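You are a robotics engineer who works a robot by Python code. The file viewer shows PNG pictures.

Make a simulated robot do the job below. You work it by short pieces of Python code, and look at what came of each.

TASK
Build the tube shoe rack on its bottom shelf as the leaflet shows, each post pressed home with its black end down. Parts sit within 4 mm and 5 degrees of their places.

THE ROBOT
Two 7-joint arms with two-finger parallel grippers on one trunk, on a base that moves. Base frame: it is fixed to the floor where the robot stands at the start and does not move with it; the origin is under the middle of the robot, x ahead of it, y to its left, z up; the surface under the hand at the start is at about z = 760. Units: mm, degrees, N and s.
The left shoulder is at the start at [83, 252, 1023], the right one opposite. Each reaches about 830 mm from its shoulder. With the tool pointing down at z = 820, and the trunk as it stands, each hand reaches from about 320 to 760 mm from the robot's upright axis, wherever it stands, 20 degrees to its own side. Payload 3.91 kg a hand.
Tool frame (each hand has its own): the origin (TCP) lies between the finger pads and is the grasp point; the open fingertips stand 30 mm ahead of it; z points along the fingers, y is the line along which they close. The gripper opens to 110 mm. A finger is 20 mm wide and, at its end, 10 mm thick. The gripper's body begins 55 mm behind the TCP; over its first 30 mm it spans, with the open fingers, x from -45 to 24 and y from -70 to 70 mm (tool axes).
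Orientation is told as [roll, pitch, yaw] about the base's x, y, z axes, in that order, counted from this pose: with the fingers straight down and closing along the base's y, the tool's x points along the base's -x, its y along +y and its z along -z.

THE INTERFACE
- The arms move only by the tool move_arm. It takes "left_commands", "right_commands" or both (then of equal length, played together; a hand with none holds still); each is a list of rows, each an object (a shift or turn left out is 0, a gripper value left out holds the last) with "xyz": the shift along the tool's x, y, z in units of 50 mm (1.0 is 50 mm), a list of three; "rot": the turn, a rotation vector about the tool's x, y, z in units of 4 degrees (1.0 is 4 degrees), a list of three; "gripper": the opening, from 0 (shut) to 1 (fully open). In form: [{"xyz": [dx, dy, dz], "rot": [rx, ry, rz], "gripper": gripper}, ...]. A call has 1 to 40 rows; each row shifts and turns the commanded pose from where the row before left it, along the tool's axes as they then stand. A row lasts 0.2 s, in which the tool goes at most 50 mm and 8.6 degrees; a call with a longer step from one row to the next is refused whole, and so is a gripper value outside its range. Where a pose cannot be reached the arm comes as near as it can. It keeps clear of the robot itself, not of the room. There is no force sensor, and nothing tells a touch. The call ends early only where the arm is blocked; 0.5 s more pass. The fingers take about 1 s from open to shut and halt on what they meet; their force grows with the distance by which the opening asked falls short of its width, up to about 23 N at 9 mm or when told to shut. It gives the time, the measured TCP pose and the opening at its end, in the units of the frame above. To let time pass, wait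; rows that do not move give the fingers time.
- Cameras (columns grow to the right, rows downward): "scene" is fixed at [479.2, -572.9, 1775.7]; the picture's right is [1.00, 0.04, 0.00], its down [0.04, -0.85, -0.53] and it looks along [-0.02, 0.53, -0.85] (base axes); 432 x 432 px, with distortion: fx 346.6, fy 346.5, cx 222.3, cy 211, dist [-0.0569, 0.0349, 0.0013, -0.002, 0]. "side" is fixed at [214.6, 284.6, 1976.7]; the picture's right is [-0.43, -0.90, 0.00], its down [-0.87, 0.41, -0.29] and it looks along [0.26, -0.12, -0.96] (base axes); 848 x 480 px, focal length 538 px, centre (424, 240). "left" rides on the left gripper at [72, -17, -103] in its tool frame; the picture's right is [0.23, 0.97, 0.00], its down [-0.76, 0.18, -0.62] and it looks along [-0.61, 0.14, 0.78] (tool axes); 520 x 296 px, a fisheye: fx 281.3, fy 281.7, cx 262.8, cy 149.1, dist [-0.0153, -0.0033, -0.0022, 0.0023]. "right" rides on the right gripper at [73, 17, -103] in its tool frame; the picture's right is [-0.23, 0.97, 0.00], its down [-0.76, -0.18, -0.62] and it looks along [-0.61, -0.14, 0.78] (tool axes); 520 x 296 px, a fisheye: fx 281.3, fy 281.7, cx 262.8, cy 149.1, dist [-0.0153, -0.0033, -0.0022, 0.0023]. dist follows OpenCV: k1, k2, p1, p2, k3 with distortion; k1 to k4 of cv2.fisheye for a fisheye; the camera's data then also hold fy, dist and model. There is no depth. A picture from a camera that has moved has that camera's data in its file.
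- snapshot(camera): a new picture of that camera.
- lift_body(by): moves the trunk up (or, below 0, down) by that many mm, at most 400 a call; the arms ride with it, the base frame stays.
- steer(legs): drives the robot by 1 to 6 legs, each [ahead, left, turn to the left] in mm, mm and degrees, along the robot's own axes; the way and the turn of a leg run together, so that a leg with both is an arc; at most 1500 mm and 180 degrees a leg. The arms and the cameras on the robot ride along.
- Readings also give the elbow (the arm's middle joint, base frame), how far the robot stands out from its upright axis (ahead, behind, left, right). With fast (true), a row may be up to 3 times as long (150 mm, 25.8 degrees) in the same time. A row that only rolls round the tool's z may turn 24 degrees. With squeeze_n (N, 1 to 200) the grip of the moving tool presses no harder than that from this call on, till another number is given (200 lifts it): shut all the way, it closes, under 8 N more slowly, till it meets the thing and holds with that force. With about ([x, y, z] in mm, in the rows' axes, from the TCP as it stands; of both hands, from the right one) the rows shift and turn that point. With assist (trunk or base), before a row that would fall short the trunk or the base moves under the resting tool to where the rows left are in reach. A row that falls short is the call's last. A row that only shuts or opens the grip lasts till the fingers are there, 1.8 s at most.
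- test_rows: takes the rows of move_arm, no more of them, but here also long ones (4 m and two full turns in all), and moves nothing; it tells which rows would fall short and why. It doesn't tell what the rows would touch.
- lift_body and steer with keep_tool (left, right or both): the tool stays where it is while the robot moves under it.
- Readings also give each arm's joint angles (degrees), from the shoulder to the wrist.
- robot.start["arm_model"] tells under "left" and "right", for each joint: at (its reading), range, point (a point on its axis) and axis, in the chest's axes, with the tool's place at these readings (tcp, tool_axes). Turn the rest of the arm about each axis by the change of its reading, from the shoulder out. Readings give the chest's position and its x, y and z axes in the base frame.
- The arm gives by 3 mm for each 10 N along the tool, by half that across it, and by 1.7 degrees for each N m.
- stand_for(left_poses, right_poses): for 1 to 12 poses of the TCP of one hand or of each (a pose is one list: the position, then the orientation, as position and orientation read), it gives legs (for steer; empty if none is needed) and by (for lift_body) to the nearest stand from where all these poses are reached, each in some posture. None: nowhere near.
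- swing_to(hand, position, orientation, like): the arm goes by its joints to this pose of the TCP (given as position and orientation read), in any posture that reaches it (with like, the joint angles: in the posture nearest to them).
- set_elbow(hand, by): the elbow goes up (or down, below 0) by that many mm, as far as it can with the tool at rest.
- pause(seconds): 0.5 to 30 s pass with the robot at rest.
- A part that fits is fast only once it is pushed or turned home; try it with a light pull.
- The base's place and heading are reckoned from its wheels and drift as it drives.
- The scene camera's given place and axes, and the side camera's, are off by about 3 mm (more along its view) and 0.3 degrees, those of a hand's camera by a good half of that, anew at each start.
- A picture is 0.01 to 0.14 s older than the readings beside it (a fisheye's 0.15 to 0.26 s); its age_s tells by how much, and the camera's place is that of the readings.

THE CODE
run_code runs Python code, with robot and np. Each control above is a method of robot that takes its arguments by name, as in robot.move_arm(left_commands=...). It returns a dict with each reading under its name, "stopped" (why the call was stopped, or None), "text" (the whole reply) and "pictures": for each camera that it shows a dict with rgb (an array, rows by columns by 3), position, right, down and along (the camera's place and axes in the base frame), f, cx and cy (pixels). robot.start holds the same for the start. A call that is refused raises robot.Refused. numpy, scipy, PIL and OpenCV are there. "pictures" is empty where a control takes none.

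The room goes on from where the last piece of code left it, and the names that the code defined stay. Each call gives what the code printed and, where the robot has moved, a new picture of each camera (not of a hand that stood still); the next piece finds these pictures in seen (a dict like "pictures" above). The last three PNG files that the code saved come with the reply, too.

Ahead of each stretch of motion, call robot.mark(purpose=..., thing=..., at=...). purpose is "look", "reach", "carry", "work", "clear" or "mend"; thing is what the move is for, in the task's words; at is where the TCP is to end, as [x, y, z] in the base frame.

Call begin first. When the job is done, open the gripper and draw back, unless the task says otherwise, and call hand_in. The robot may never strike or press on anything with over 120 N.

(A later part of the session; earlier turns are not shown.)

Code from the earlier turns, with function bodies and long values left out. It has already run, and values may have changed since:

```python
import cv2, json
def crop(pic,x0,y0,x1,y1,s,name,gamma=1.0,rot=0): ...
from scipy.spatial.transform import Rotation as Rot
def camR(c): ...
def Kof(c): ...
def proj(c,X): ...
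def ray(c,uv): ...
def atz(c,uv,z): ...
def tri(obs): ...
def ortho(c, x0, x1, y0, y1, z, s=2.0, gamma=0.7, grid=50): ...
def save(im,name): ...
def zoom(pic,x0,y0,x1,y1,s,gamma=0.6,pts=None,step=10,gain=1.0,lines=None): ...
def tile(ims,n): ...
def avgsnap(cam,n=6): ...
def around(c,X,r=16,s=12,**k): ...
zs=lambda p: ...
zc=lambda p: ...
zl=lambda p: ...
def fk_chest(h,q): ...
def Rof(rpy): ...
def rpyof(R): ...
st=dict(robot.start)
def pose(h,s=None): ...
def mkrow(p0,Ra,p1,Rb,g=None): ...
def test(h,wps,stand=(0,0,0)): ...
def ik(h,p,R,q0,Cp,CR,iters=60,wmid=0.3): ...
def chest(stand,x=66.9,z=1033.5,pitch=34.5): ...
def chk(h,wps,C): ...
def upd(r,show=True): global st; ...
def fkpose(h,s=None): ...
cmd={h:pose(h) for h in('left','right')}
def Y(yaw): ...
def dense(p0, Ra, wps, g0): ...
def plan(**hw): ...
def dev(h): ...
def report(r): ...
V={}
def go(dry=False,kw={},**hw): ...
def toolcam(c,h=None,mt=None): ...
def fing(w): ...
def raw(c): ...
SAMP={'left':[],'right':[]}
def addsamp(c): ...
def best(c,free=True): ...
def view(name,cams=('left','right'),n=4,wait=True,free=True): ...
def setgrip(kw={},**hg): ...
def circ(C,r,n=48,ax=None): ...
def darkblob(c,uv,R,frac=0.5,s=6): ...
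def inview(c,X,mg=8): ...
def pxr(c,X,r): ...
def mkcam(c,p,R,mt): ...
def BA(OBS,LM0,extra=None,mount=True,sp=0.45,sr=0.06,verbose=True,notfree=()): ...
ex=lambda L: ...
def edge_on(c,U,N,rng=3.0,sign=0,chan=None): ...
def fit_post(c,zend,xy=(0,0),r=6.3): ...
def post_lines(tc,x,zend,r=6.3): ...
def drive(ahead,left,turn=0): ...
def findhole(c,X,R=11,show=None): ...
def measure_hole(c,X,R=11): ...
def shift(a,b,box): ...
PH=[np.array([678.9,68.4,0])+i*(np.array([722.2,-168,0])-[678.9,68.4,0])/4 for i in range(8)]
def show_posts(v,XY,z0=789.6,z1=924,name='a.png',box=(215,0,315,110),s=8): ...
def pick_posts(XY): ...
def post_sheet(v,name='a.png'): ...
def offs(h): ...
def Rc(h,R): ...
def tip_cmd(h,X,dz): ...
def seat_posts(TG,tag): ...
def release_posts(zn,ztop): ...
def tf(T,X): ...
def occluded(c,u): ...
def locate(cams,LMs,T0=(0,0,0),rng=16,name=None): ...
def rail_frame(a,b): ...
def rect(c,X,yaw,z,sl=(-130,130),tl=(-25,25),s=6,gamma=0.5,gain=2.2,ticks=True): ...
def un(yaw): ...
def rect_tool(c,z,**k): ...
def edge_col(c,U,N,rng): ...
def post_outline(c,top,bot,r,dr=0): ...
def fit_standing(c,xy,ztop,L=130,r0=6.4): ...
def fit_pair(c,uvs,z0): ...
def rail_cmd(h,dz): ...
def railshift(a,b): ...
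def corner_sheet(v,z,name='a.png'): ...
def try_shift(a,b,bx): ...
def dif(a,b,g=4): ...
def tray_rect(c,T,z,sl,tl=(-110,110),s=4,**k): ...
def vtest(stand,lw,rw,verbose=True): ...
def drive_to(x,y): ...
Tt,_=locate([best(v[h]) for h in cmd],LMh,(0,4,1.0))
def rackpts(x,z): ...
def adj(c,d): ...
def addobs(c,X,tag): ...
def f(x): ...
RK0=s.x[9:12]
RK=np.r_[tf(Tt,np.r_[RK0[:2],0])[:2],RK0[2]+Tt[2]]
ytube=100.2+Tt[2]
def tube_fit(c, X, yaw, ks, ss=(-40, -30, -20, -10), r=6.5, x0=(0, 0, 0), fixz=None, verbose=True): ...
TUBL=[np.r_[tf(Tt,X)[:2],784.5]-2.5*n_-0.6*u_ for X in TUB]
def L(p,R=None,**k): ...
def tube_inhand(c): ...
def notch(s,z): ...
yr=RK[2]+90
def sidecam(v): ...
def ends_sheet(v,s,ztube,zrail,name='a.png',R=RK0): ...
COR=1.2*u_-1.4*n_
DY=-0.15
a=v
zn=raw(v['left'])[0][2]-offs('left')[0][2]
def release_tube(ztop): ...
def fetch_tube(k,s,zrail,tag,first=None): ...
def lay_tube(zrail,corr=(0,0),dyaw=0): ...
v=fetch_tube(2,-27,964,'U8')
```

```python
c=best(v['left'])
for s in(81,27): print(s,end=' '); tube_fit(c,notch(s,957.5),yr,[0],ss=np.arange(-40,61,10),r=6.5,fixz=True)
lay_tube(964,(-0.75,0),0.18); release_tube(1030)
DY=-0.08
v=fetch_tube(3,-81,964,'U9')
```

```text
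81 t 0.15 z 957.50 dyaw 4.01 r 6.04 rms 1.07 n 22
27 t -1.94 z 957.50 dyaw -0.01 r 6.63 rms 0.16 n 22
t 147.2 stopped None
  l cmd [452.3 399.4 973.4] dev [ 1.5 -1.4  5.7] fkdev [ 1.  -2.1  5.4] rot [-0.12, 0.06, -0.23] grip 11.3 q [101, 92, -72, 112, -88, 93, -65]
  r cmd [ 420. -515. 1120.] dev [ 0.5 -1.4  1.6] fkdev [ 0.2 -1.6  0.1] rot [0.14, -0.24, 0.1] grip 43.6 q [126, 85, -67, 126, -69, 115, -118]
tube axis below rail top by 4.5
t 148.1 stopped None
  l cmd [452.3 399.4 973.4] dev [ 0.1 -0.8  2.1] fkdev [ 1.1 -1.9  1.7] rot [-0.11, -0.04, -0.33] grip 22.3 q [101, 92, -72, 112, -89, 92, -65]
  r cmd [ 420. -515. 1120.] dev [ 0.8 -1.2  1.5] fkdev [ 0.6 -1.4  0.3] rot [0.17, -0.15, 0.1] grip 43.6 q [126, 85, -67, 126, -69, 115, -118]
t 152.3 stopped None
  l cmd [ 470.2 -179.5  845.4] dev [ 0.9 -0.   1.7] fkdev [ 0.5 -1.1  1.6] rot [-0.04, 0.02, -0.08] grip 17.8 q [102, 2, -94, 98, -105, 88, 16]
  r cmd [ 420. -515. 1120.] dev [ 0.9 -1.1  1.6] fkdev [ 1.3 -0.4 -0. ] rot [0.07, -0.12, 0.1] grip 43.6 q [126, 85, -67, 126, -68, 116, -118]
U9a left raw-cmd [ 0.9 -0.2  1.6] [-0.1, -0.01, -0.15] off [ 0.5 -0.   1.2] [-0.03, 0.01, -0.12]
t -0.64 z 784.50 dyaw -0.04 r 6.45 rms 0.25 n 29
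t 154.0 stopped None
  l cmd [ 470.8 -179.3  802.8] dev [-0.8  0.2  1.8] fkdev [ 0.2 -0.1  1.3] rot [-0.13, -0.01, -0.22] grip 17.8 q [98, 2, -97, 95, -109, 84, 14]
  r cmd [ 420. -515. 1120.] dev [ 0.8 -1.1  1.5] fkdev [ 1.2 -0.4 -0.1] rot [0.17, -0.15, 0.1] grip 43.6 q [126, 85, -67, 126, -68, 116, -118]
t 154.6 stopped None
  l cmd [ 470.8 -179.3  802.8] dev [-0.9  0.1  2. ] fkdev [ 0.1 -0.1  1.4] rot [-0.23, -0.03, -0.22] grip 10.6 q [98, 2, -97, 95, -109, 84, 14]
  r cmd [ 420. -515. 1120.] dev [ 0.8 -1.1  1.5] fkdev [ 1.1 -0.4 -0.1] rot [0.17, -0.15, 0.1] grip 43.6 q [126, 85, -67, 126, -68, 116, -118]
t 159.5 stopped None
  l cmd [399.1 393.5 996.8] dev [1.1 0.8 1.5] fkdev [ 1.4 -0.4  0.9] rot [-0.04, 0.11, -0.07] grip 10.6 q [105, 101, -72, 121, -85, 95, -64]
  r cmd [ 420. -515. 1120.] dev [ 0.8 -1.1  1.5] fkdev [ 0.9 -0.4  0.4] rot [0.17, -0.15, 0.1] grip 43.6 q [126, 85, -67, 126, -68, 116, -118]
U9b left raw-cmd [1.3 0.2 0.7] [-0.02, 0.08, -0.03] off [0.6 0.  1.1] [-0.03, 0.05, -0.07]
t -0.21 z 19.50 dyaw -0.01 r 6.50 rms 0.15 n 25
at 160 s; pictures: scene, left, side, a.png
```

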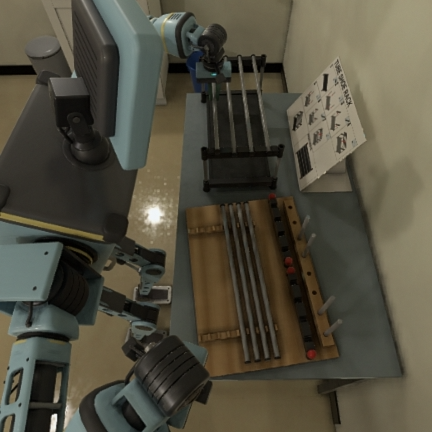

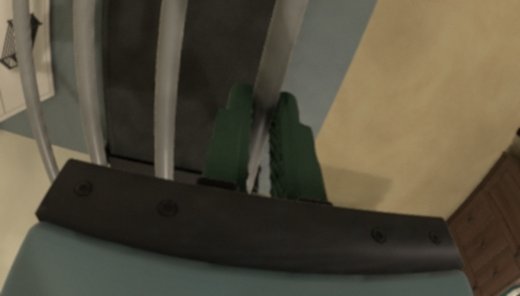

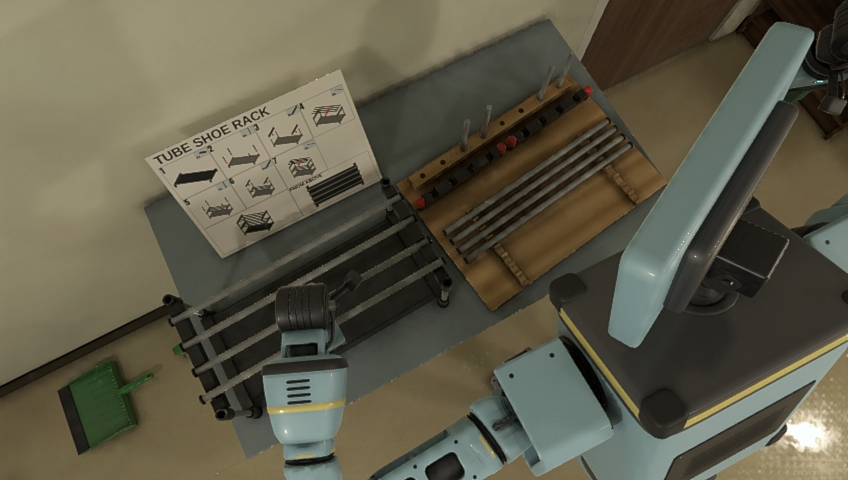

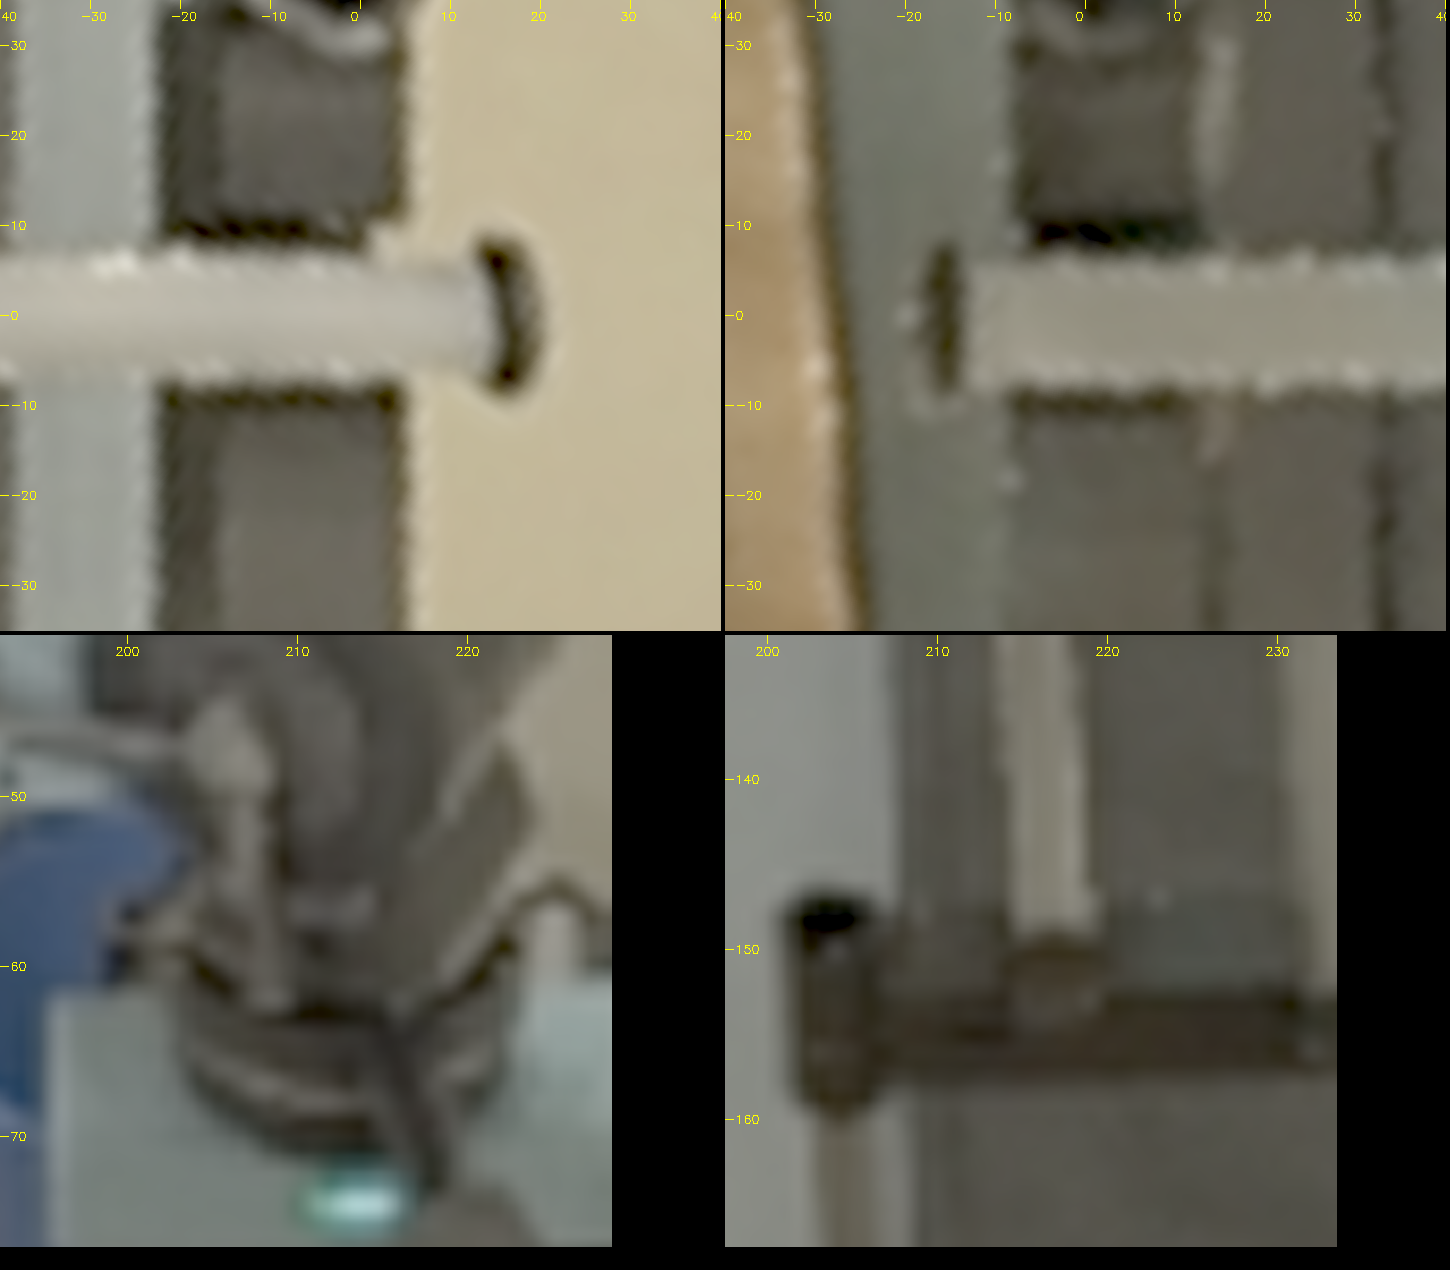

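```python
c=best(v['left'])
tube_fit(c,notch(-27,958),yr,[0,2,4],ss=np.arange(-50,71,10),r=6.5)
tube_fit(toolcam(V['U2']['left']) | {'hand':'left'},[0,0,19.5],0,range(0,6),ss=np.arange(-10,50,6),r=6.5)
c6=best(V['T6']['left'])
save(tile([zoom(V['T6']['left'],95,40,195,110,9,0.5,gain=2.5),zoom(V['R11']['scene'],225,42,270,70,20,0.6),zoom(V['T8']['left'],130,30,310,190,5,0.5,gain=2.5),zoom(V['U0']['right'],225,95,325,150,9,0.5,gain=2.5)],2),'a.png')
```

```text
t -1.56 z 959.84 dyaw 0.06 r 6.54 rms 0.28 n 69
t -0.30 z 18.46 dyaw -0.09 r 6.39 rms 0.26 n 112
at 160 s; pictures: a.png
```

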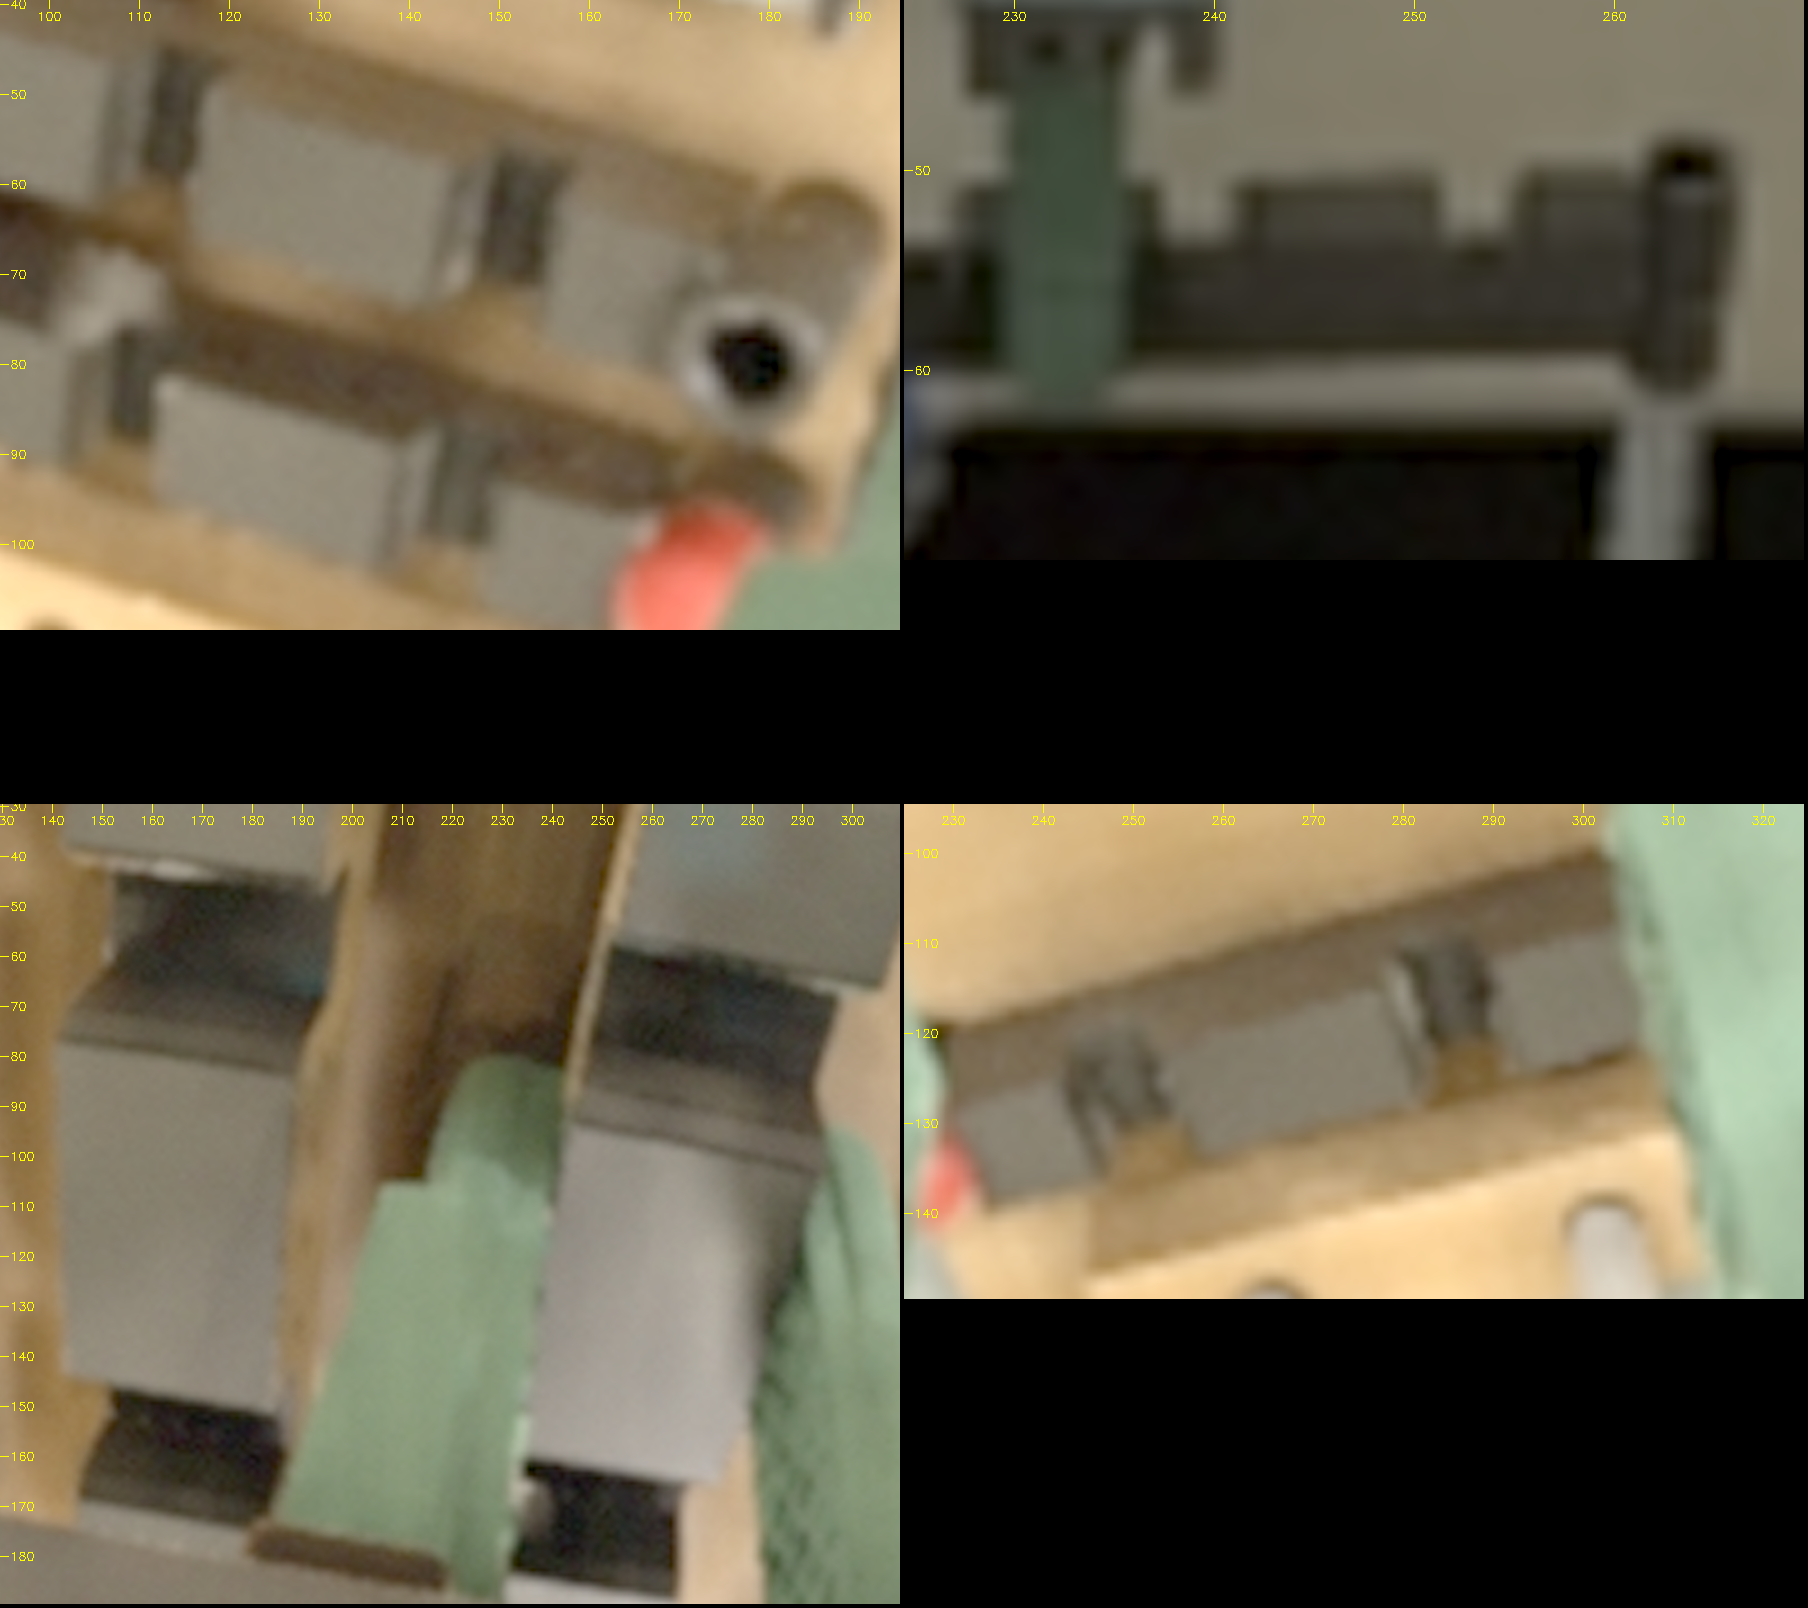

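```python
lay_tube(964); release_tube(1030)
XP={'left':tf(Tt,PH[2]),'right':tf(Tt,PH[6])}; p=cmd['left'][0]
robot.mark(purpose='reach',thing='posts',at=[float(XP['left'][0]),float(XP['left'][1]),883.])
go(left=[L([p[0],p[1],1035],v=130,r=25),L([560,120,1030],55,v=230,r=70,g=0.42),L(XP['left']+[0,0,983],21)],
   right=[dict(p=XP['right']+[0,0,983],R=Rc('right',Y(-4)),g=0.42)])
v=view('U10',cams=('left','right','side','scene'))
show_posts(v,XP)
c=sidecam(v); save(rect(c,np.r_[RK0[:2],0],RK0[2]+90,962,sl=(-275,275),tl=(-140,140),s=3.3,gain=1.4),'b.png')
```

```text
t 161.1 stopped None
  l cmd [399.1 393.5 973.4] dev [ 1.4 -1.3  5.5] fkdev [ 0.5 -0.2  5.4] rot [0.08, -0.08, -0.27] grip 10.6 q [103, 101, -74, 122, -86, 91, -64]
  r cmd [ 420. -515. 1120.] dev [ 0.  -1.4  1.3] fkdev [ 0.1 -0.2  0.7] rot [0.14, -0.24, 0.1] grip 43.6 q [126, 85, -67, 126, -68, 116, -118]
tube axis below rail top by 4.7
t 161.9 stopped None
  l cmd [399.1 393.5 973.4] dev [ 0.7 -0.3  1.5] fkdev [ 1.7 -0.2  1.3] rot [0.08, -0.08, -0.27] grip 22.1 q [103, 102, -75, 122, -87, 90, -64]
  r cmd [ 420. -515. 1120.] dev [ 0.4 -0.9  1.3] fkdev [1.3 0.6 0.6] rot [0.17, -0.15, 0.1] grip 43.6 q [126, 85, -67, 126, -68, 116, -118]
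t 165.8 stopped None
  l cmd [699.1 -41.4 981.9] dev [-0.3  0.   2.6] fkdev [-0.6 -0.5  1.7] rot [0.05, -0.14, 0.03] grip 46.5 q [114, 9, -81, 60, -96, 97, -110]
  r cmd [ 747.1 -277.   983. ] dev [0.6 0.2 1.9] fkdev [0.4 1.1 0.5] rot [0.04, -0.31, -0.12] grip 45.5 q [115, 17, -82, 52, -96, 96, -140]
U10 left raw-cmd [-0.7 -0.1  1.9] [0.03, -0.11, -0.24] off [ 0.4 -0.   1.2] [0.01, -0.04, -0.16]
U10 right raw-cmd [0.1 0.5 1.9] [0.13, -0.24, -0.16] off [0.1 0.1 0.6] [0.1, -0.18, -0.06]
at 166 s; pictures: scene, right, left, side, a.png, b.png
```

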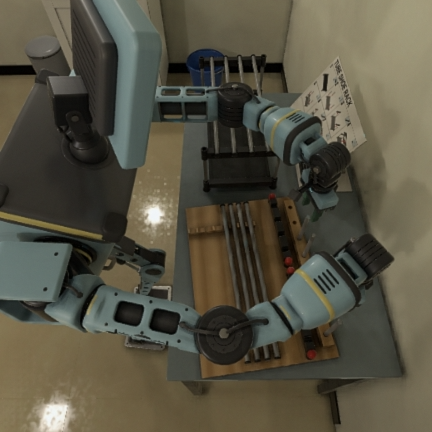

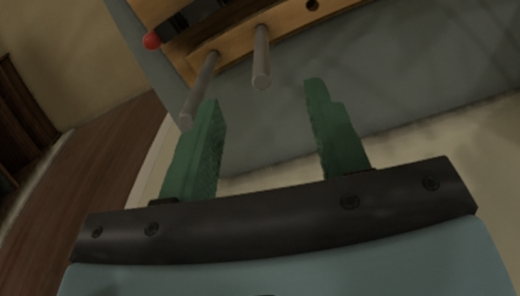

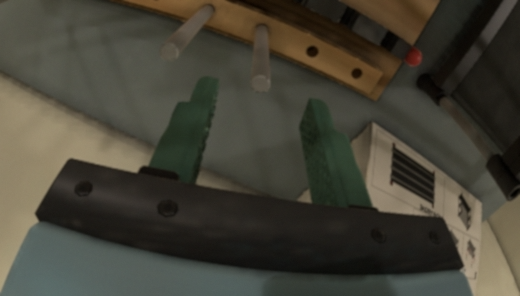

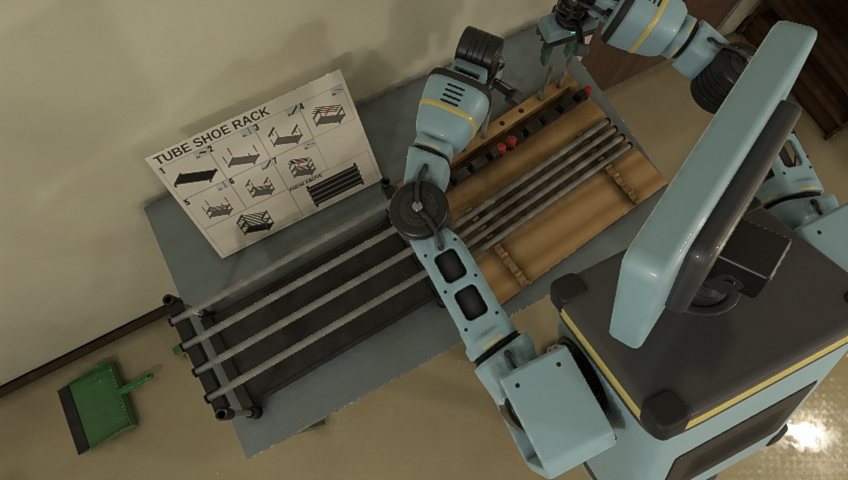

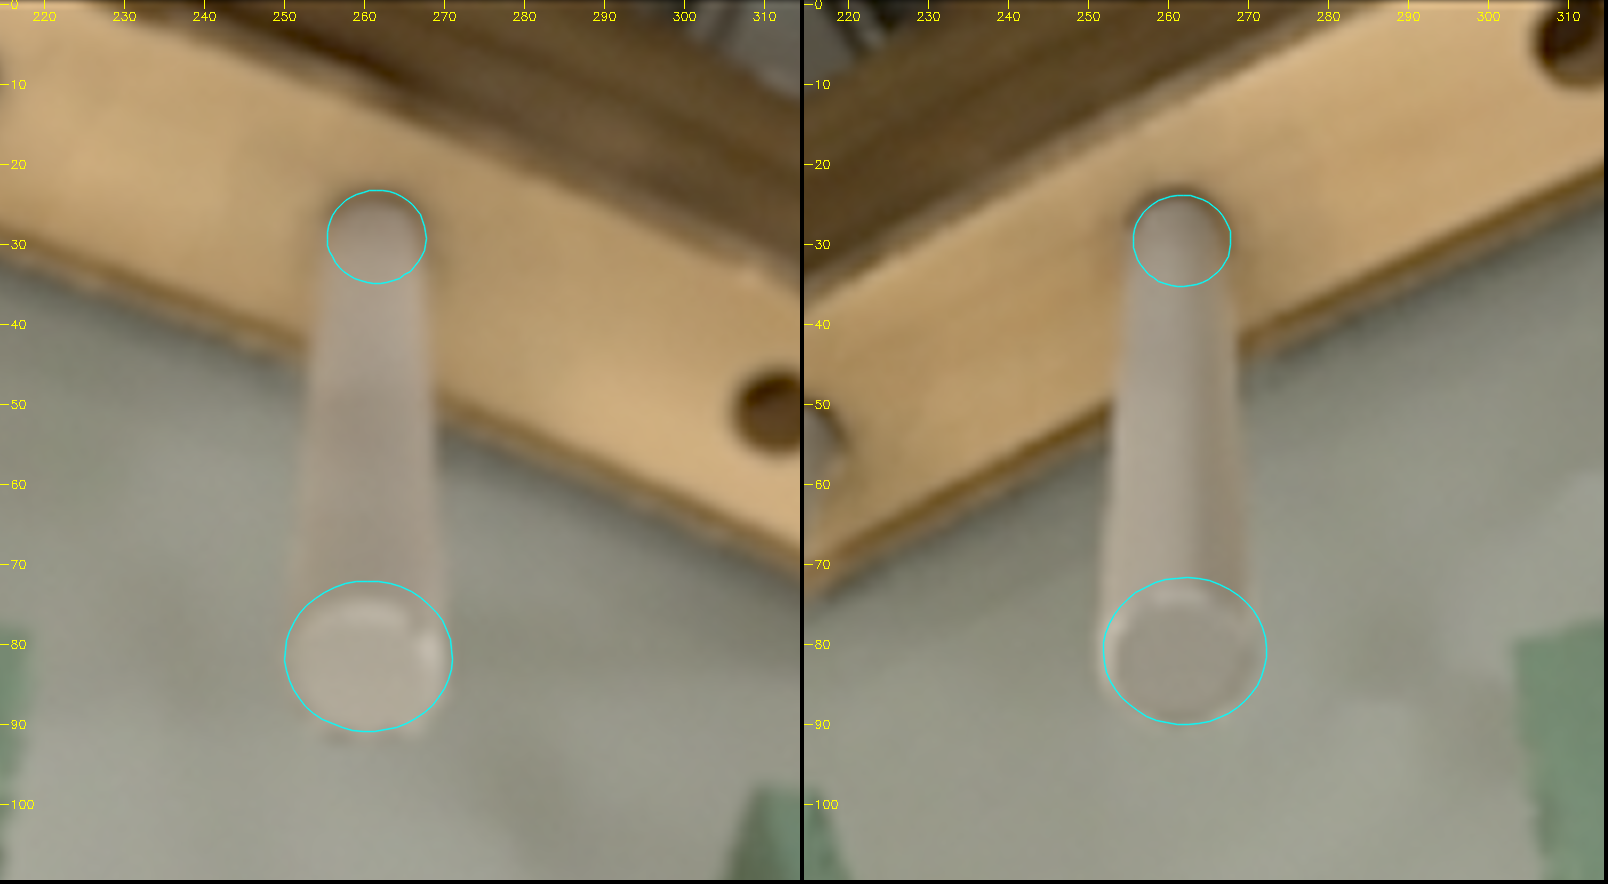

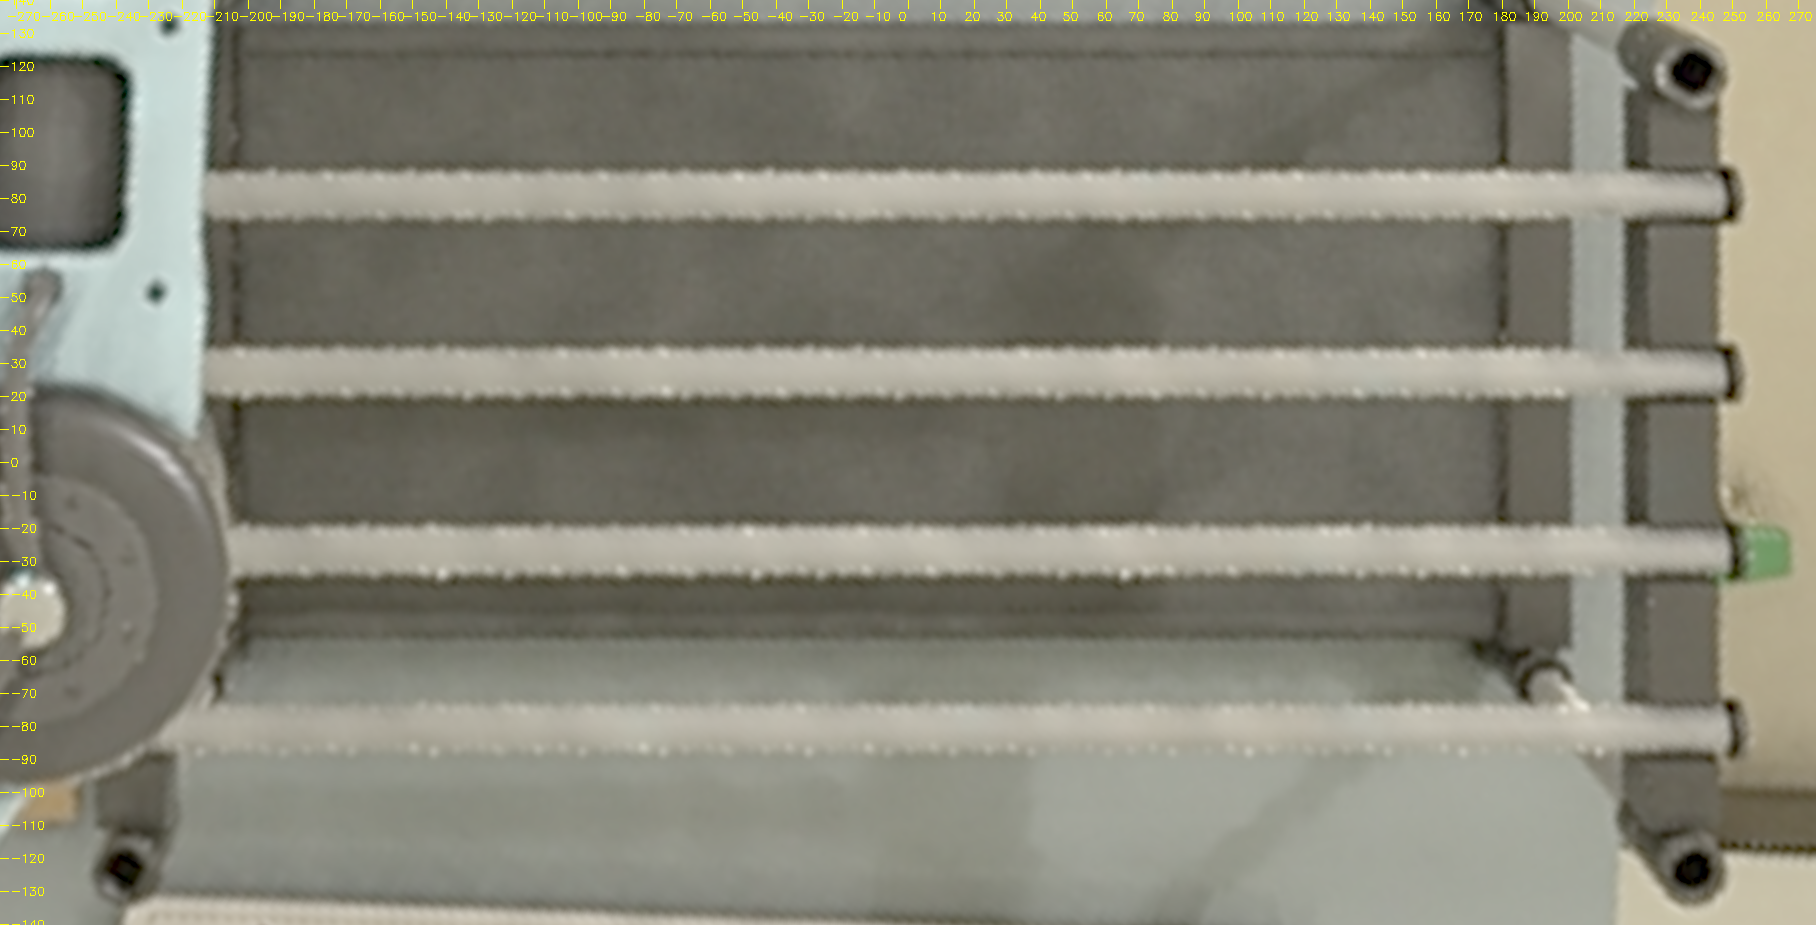

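```python
pick_posts({'left':XP['left']+[0.5,-0.2,0],'right':XP['right']+[0,-0.5,0]})
assert all(10<st[h+'_grip_width']<13 for h in cmd)
B=rackpts(RK,971); print(B)
robot.mark(purpose='carry',thing='posts',at=[float(B['FL'][0]),float(B['FL'][1]),1068.])
go(**{h:[dict(p=cmd[h][0]+[0,0,45],v=80)] for h in cmd})
def lift(by):
    old={h:pose(h) for h in cmd}; r=upd(robot.lift_body(by=float(by)),False)
    print(r['stopped'],st['chest position'],st['chest axes'][0],st['trunk travel left (down, up)'],{h:pose(h)[0]-old[h][0] for h in cmd})
    for h in cmd:
        p,R=pose(h); cmd[h]=(0.7*p+0.3*fkpose(h)[0],R); SAMP[h]=[(np.zeros(3),np.zeros(3))]
    report(r)
lift(90)
go(dry=True,left=[dict(p=[640,20,1122],r=50),dict(p=[557,171,1125],R=Y(21))],right=[dict(p=[609,-296,1125],R=Y(-4))])
```

```text
t 168.0 stopped None
  l cmd [699.8 -41.6 882.3] dev [0.8 0.2 1.3] fkdev [ 0.7 -1.1  1.7] rot [0.1, -0.01, -0.27] grip 33.2 q [107, 9, -84, 58, -100, 89, -112]
  r cmd [ 747.  -277.6  882.9] dev [0.5 0.9 0.7] fkdev [0.7 1.3 1.7] rot [-0.04, -0.0, 0.18] grip 33.4 q [108, 17, -84, 51, -99, 88, -141]
t 168.8 stopped None
  l cmd [699.8 -41.6 882.3] dev [0.8 0.3 1.3] fkdev [ 0.7 -1.   1.7] rot [0.1, -0.01, -0.27] grip 11.6 q [107, 9, -84, 58, -100, 89, -112]
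  r cmd [ 747.  -277.6  882.9] dev [0.5 0.9 0.8] fkdev [0.7 1.4 1.7] rot [-0.04, -0.0, 0.18] grip 11.7 q [108, 17, -84, 51, -99, 88, -141]
{'FR': array([623.9, 183.3, 971. ]), 'FL': array([572.1, 650.5, 971. ]), 'NR': array([385.4, 156.8, 971. ]), 'NL': array([333.5, 624. , 971. ])}
t 170.0 stopped None
  l cmd [699.8 -41.6 927.3] dev [ 0.6 -1.5  1.6] fkdev [ 0.6 -0.9  1.6] rot [0.1, -0.01, -0.27] grip 11.6 q [110, 9, -83, 60, -98, 93, -111]
  r cmd [ 747.  -277.6  927.9] dev [-0.5  0.8  0.9] fkdev [ 0.5 -0.1  1.1] rot [-0.04, -0.0, 0.18] grip 11.7 q [111, 18, -83, 53, -97, 92, -140]
None [89.6, -116.9, 1245.1] [0.9763, 0.0219, -0.2153] [-493.0, 21.0] {'left': array([ 0.4,  0.2, 86.2]), 'right': array([ 2.4,  1. , 89.7])}
t 171.7 stopped None
  l cmd [ 700.7  -42.8 1015.8] dev [ 0.1 -0.1 -0.7] fkdev [-0.1  0.1  1.5] rot [0.0, 0.0, 0.0] grip 11.6 q [99, 1, -88, 39, -94, 88, -122]
  r cmd [ 748.9 -276.  1018.5] dev [ 0.   0.2 -0. ] fkdev [-0.  -0.4  0.1] rot [0.0, 0.0, 0.0] grip 11.7 q [99, 1, -88, 16, -92, 88, -159]
rows 11 every row is in reach
at 172 s; pictures: scene, right, left, side
```

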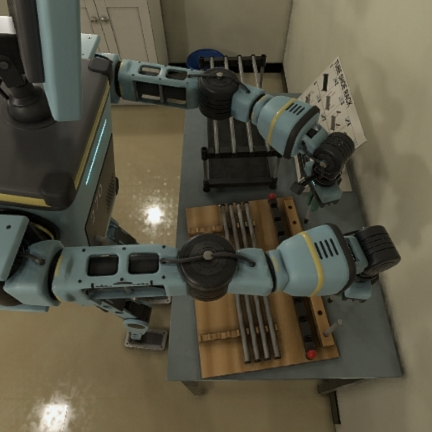

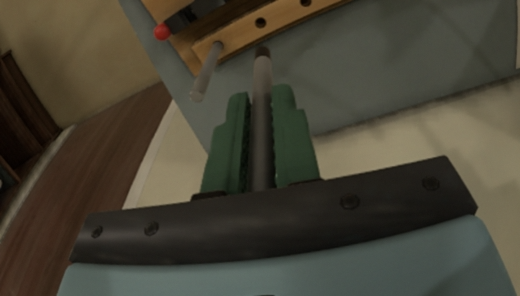

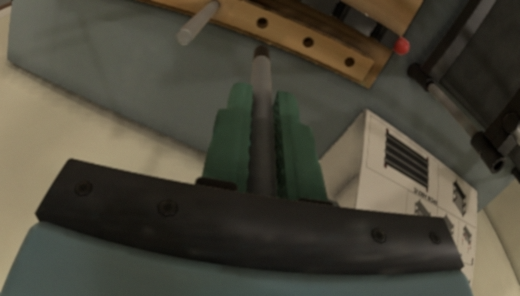

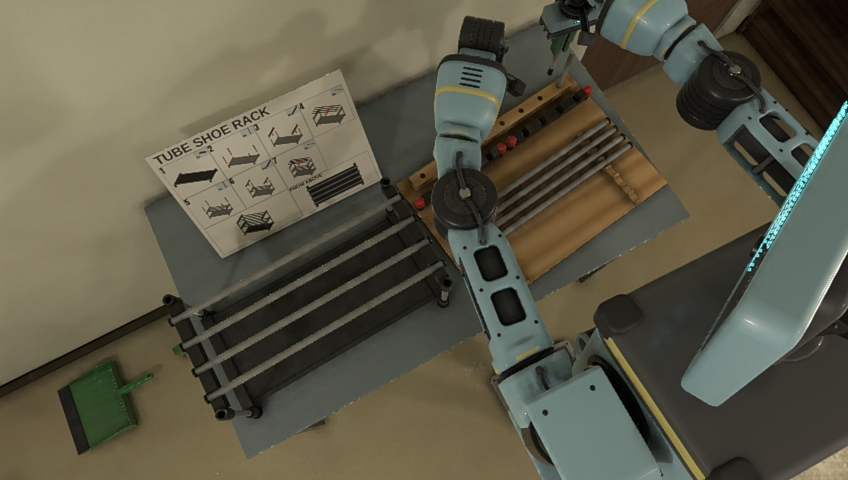

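```python
go(left=[dict(p=[650,5,1122],r=50),dict(p=[552,171,1128],R=Y(21))],right=[dict(p=[604,-296,1128],R=Y(-4))])
v=view('U11'); post_sheet(v,'b.png')
drive_to(106,340)
v=view('R20')
def sockets(v,ks,z=971):
    TG={}; ims=[]
    for h,k in zip(('left','right'),ks):
        c=best(v[h]); T,_=locate([c],{k:np.r_[B[k][:2],z]},(0,0,0),14); X,r=measure_hole(c,tf(T,np.r_[B[k][:2],z])); TG[h]=X; print(h,X,r)
        u=proj(c,X)[0]; ims.append(zoom(c,u[0]-45,u[1]-35,u[0]+35,u[1]+45,10,0.6,gain=1.6,lines=[proj(c,circ(X,10)),proj(c,circ(X,6.2))]))
    d=TG['left']-TG['right']; print(np.linalg.norm(d),np.degrees(np.arctan2(-d[0],d[1]))); save(tile(ims,2),'a.png'); return TG
TG=sockets(v,('FL','FR'))
```

```text
t 174.4 stopped None
  l cmd [ 552.  171. 1128.] dev [-0.4 -0.5  3.5] fkdev [-1.5 -1.3  2.6] rot [-0.04, 0.09, 0.1] grip 11.6 q [106, 50, -81, 100, -86, 101, -110]
  r cmd [ 604. -296. 1128.] dev [-1.5 -0.5  0.3] fkdev [-1.5 -0.8 -0.3] rot [0.09, -0.21, 0.0] grip 11.6 q [107, 35, -84, 89, -86, 99, -121]
U11 left raw-cmd [-0.9 -0.4  2.8] [-0.07, -0.0, 0.14] off [-0.5 -0.2  1.5] [-0.05, -0.0, 0.09]
U11 right raw-cmd [-1.5  0.1  0.9] [-0.02, -0.2, 0.13] off [-0.8  0.   0.5] [-0.02, -0.14, 0.09]
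left post end [-0.24, -0.36] rms 0.12
right post end [0.4, -0.06] rms 0.13
base [111.2 337.2   1.4]
t 179.6 stopped None
  l cmd [ 573.1  624.5 1129.5] dev [-0.7 -0.1  3. ] fkdev [-0.6  0.2  1.1] rot [0.05, 0.0, 0.24] grip 11.6 q [106, 50, -81, 100, -86, 101, -110]
  r cmd [ 625.3  157.8 1128.5] dev [-0.   0.5  0.3] fkdev [ 0.3  0.1 -0.9] rot [0.0, -0.06, 0.05] grip 11.6 q [107, 35, -84, 89, -86, 99, -121]
R20 left raw-cmd [-0.   1.1  2.2] [-0.02, 0.07, 0.17] off [-0.   0.4  0.8] [-0.01, 0.04, 0.1]
R20 right raw-cmd [0.7 1.  0.2] [-0.02, -0.1, 0.07] off [0.3 0.4 0.1] [-0.01, -0.06, 0.04]
T [1.13, -3.08, 0.0] [('l', 'FL', [0.0, 0.0])]
left [573.2 647.4 971. ] 6.039127536263482
T [1.53, -2.47, 0.0] [('r', 'FR', [-0.0, 0.0])]
right [625.5 180.9 971. ] 6.111086657666753
469.4266418191323 6.390871151721378
at 180 s; pictures: scene, right, left, side, b.png, a.png
```

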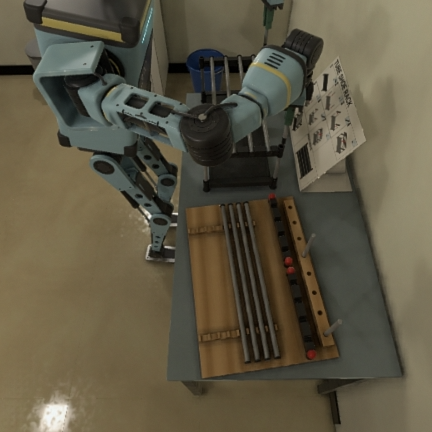

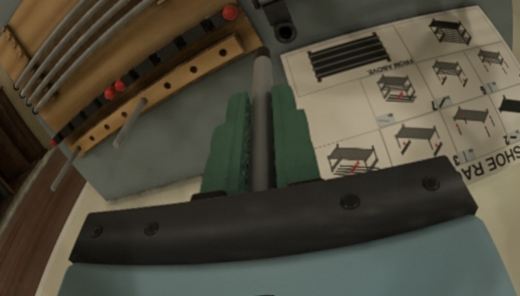

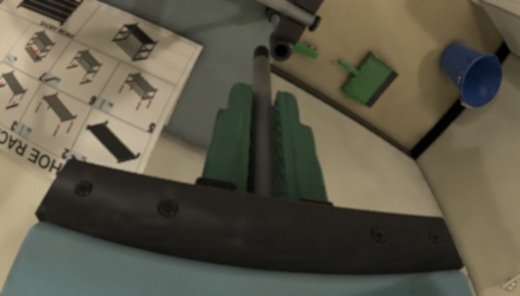

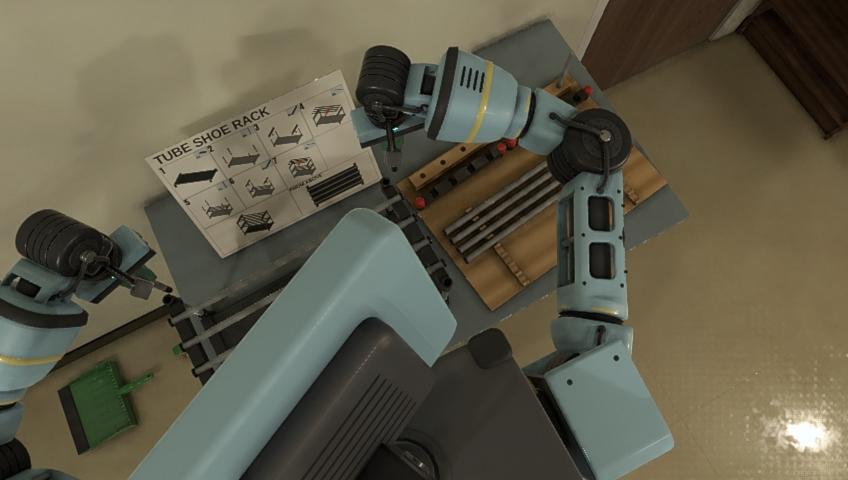

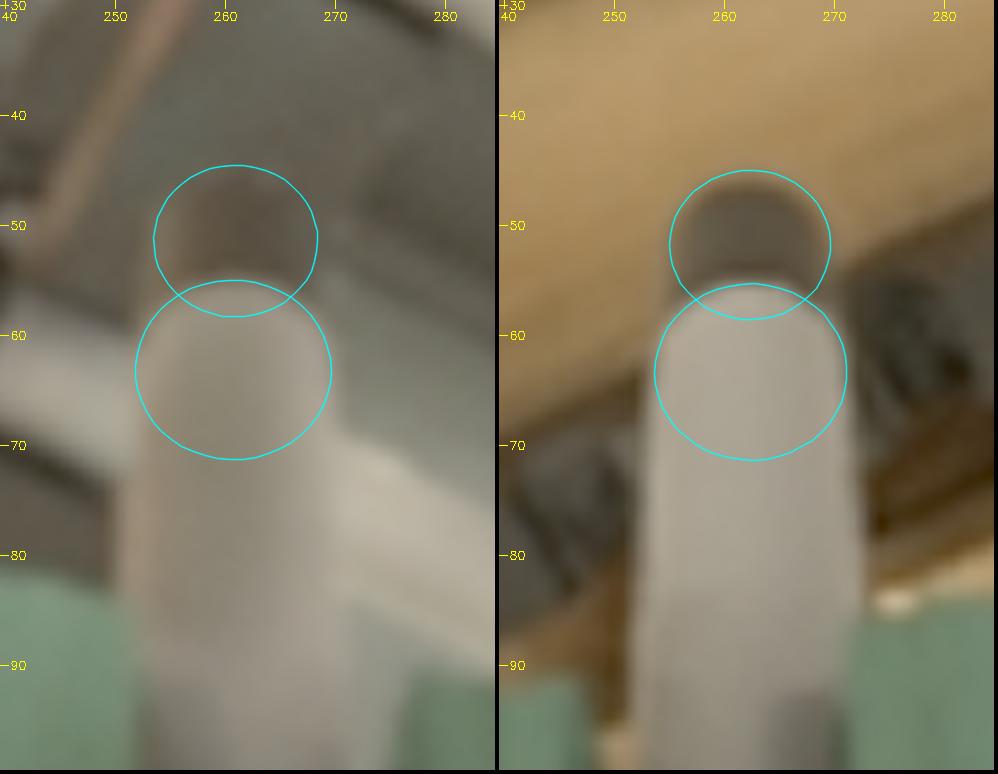

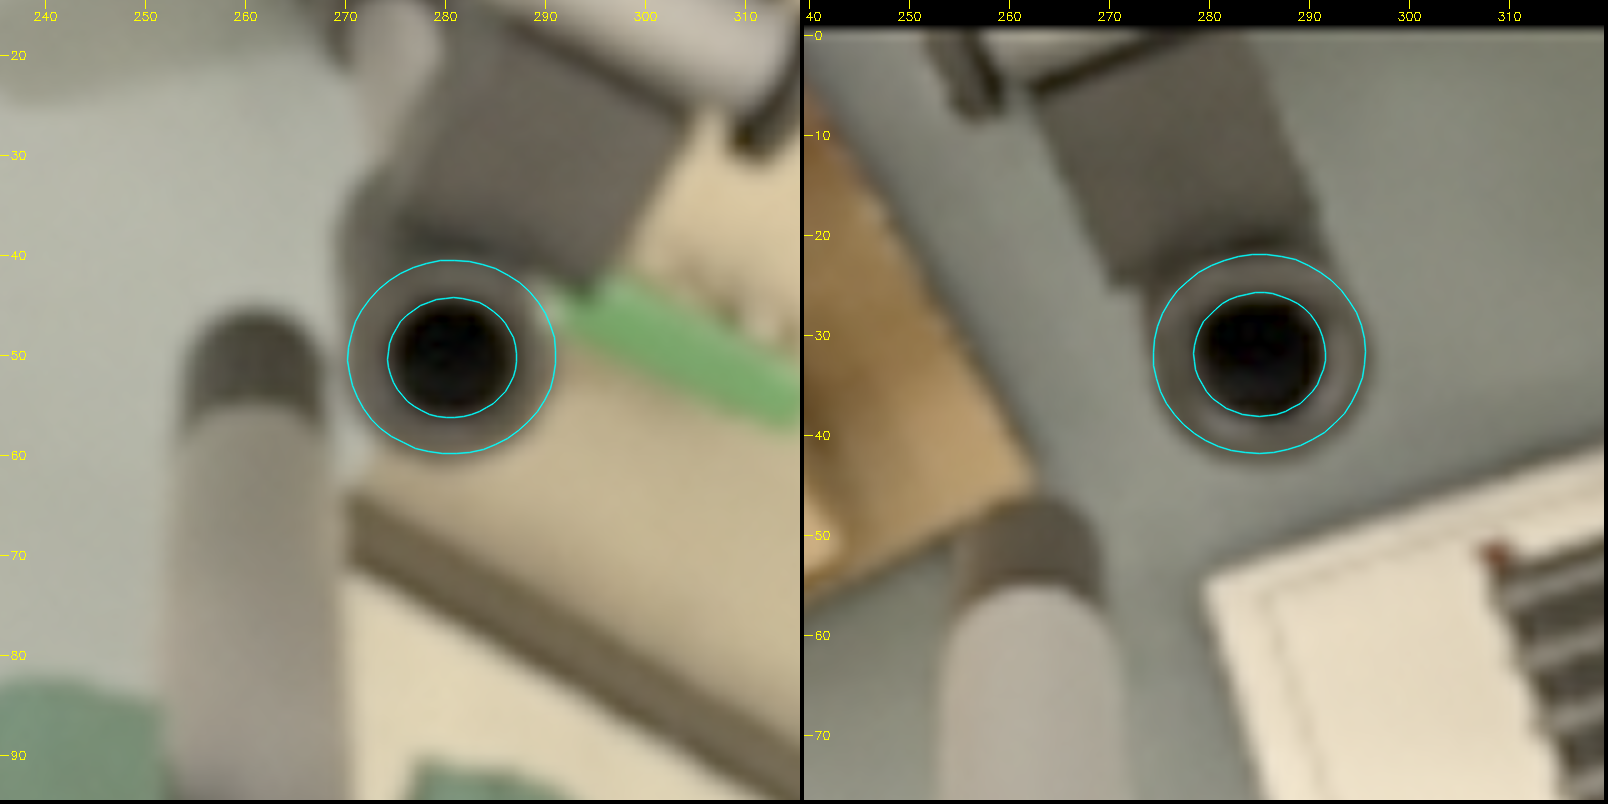

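```python
def seat_posts(TG,tag):
    go(**{h:[dict(p=tip_cmd(h,TG[h],20),v=120,r=12),dict(p=tip_cmd(h,TG[h],4),v=60,r=0),dict(p=tip_cmd(h,TG[h],-7),v=25)] for h in TG})
    assert all(0.6*dev(h)[0][2]+0.4*(fkpose(h)[0]-cmd[h][0])[2]-offs(h)[0][2]<3.8 for h in TG),'tip stands on the rim'
    robot.mark(purpose='work',thing='posts',at=[float(x) for x in tip_cmd('left',TG['left'],-21)])
    go(**{h:[dict(p=tip_cmd(h,TG[h],-18),v=35,r=0),dict(p=tip_cmd(h,TG[h],-31),v=18)] for h in TG})
    a=view(tag+'p',free=False); zn={h:raw(a[h])[0][2]-offs(h)[0][2] for h in TG}
    print('depth',{h:round(TG[h][2]+118-raw(a[h])[0][2],1) for h in TG})
    assert all(TG[h][2]+118-raw(a[h])[0][2]>17 for h in TG),'not deep enough'
    go(**{h:[dict(p=np.r_[cmd[h][0][:2],zn[h]+3.2],v=20)] for h in TG})
    b=view(tag+'q',free=False); ims=[]
    for h in TG:
        print(h,'rose',round(raw(b[h])[0][2]-raw(a[h])[0][2],1),'socket shift',try_shift(a[h],b[h],(240,36,284,70)),'rail shift',try_shift(a[h],b[h],(235,8,300,48)))
        ims+=[zoom(c[h],225,5,305,85,8,0.6,gain=1.6) for c in(a,b)]+[cv2.resize(dif(a[h],b[h])[5:85,225:305],None,fx=8,fy=8)]
    save(tile(ims,3),'a.png'); return zn
zn=seat_posts(TG,'R21')
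```

```text
t 181.8 stopped None
  l cmd [ 572.9  647.3 1081.2] dev [1.2 1.2 2. ] fkdev [-0.5  0.6  0.5] rot [-0.05, -0.03, 0.24] grip 11.6 q [101, 54, -82, 101, -90, 96, -113]
  r cmd [ 625.2  180.6 1081.9] dev [2.  1.1 1.9] fkdev [0.7 1.3 0.1] rot [0.0, -0.06, 0.05] grip 11.6 q [103, 33, -86, 89, -90, 95, -118]
t 183.4 stopped None
  l cmd [ 572.9  647.3 1057.2] dev [-0.   0.8 11.5] fkdev [-0.2 -0.4  8.9] rot [0.03, -0.22, 0.34] grip 11.8 q [99, 54, -83, 101, -91, 95, -113]
  r cmd [ 625.2  180.6 1057.9] dev [1.9 1.6 9.7] fkdev [1.6 0.6 8.4] rot [-0.02, -0.36, 0.05] grip 12.0 q [102, 32, -86, 89, -91, 93, -118]
R21p left raw-cmd [-0.1  0.7 10.8] [0.02, -0.27, 0.3] off [-0.   0.4  0.8] [-0.01, 0.04, 0.1]
R21p right raw-cmd [1.9 1.3 9.2] [0.07, -0.37, 0.0] off [0.3 0.4 0.1] [-0.01, -0.06, 0.04]
depth {'left': np.float64(21.1), 'right': np.float64(21.9)}
t 185.0 stopped None
  l cmd [ 572.9  647.3 1070.3] dev [0.1 1.5 2.6] fkdev [ 0.1 -0.3  4. ] rot [-0.03, -0.35, 0.24] grip 11.7 q [100, 54, -82, 102, -91, 95, -113]
  r cmd [ 625.2  180.6 1070.2] dev [1.8 0.6 1.6] fkdev [0.8 0.4 1.9] rot [0.08, -0.46, -0.05] grip 11.6 q [102, 33, -86, 90, -91, 94, -118]
R21q left raw-cmd [-0.1  1.3  1.9] [0.06, -0.34, 0.21] off [-0.   0.4  0.8] [-0.01, 0.04, 0.1]
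R21q right raw-cmd [1.5 1.  1.6] [0.01, -0.44, -0.03] off [0.3 0.4 0.1] [-0.01, -0.06, 0.04]
left rose 4.2 socket shift ([-0.12, -0.2], 0.998) rail shift ([0.0, -0.17], 0.986)
right rose 4.7 socket shift ([-0.1, -0.61], 0.99) rail shift ([0.13, -0.26], 0.995)
at 185 s; pictures: scene, right, left, side, a.png
```

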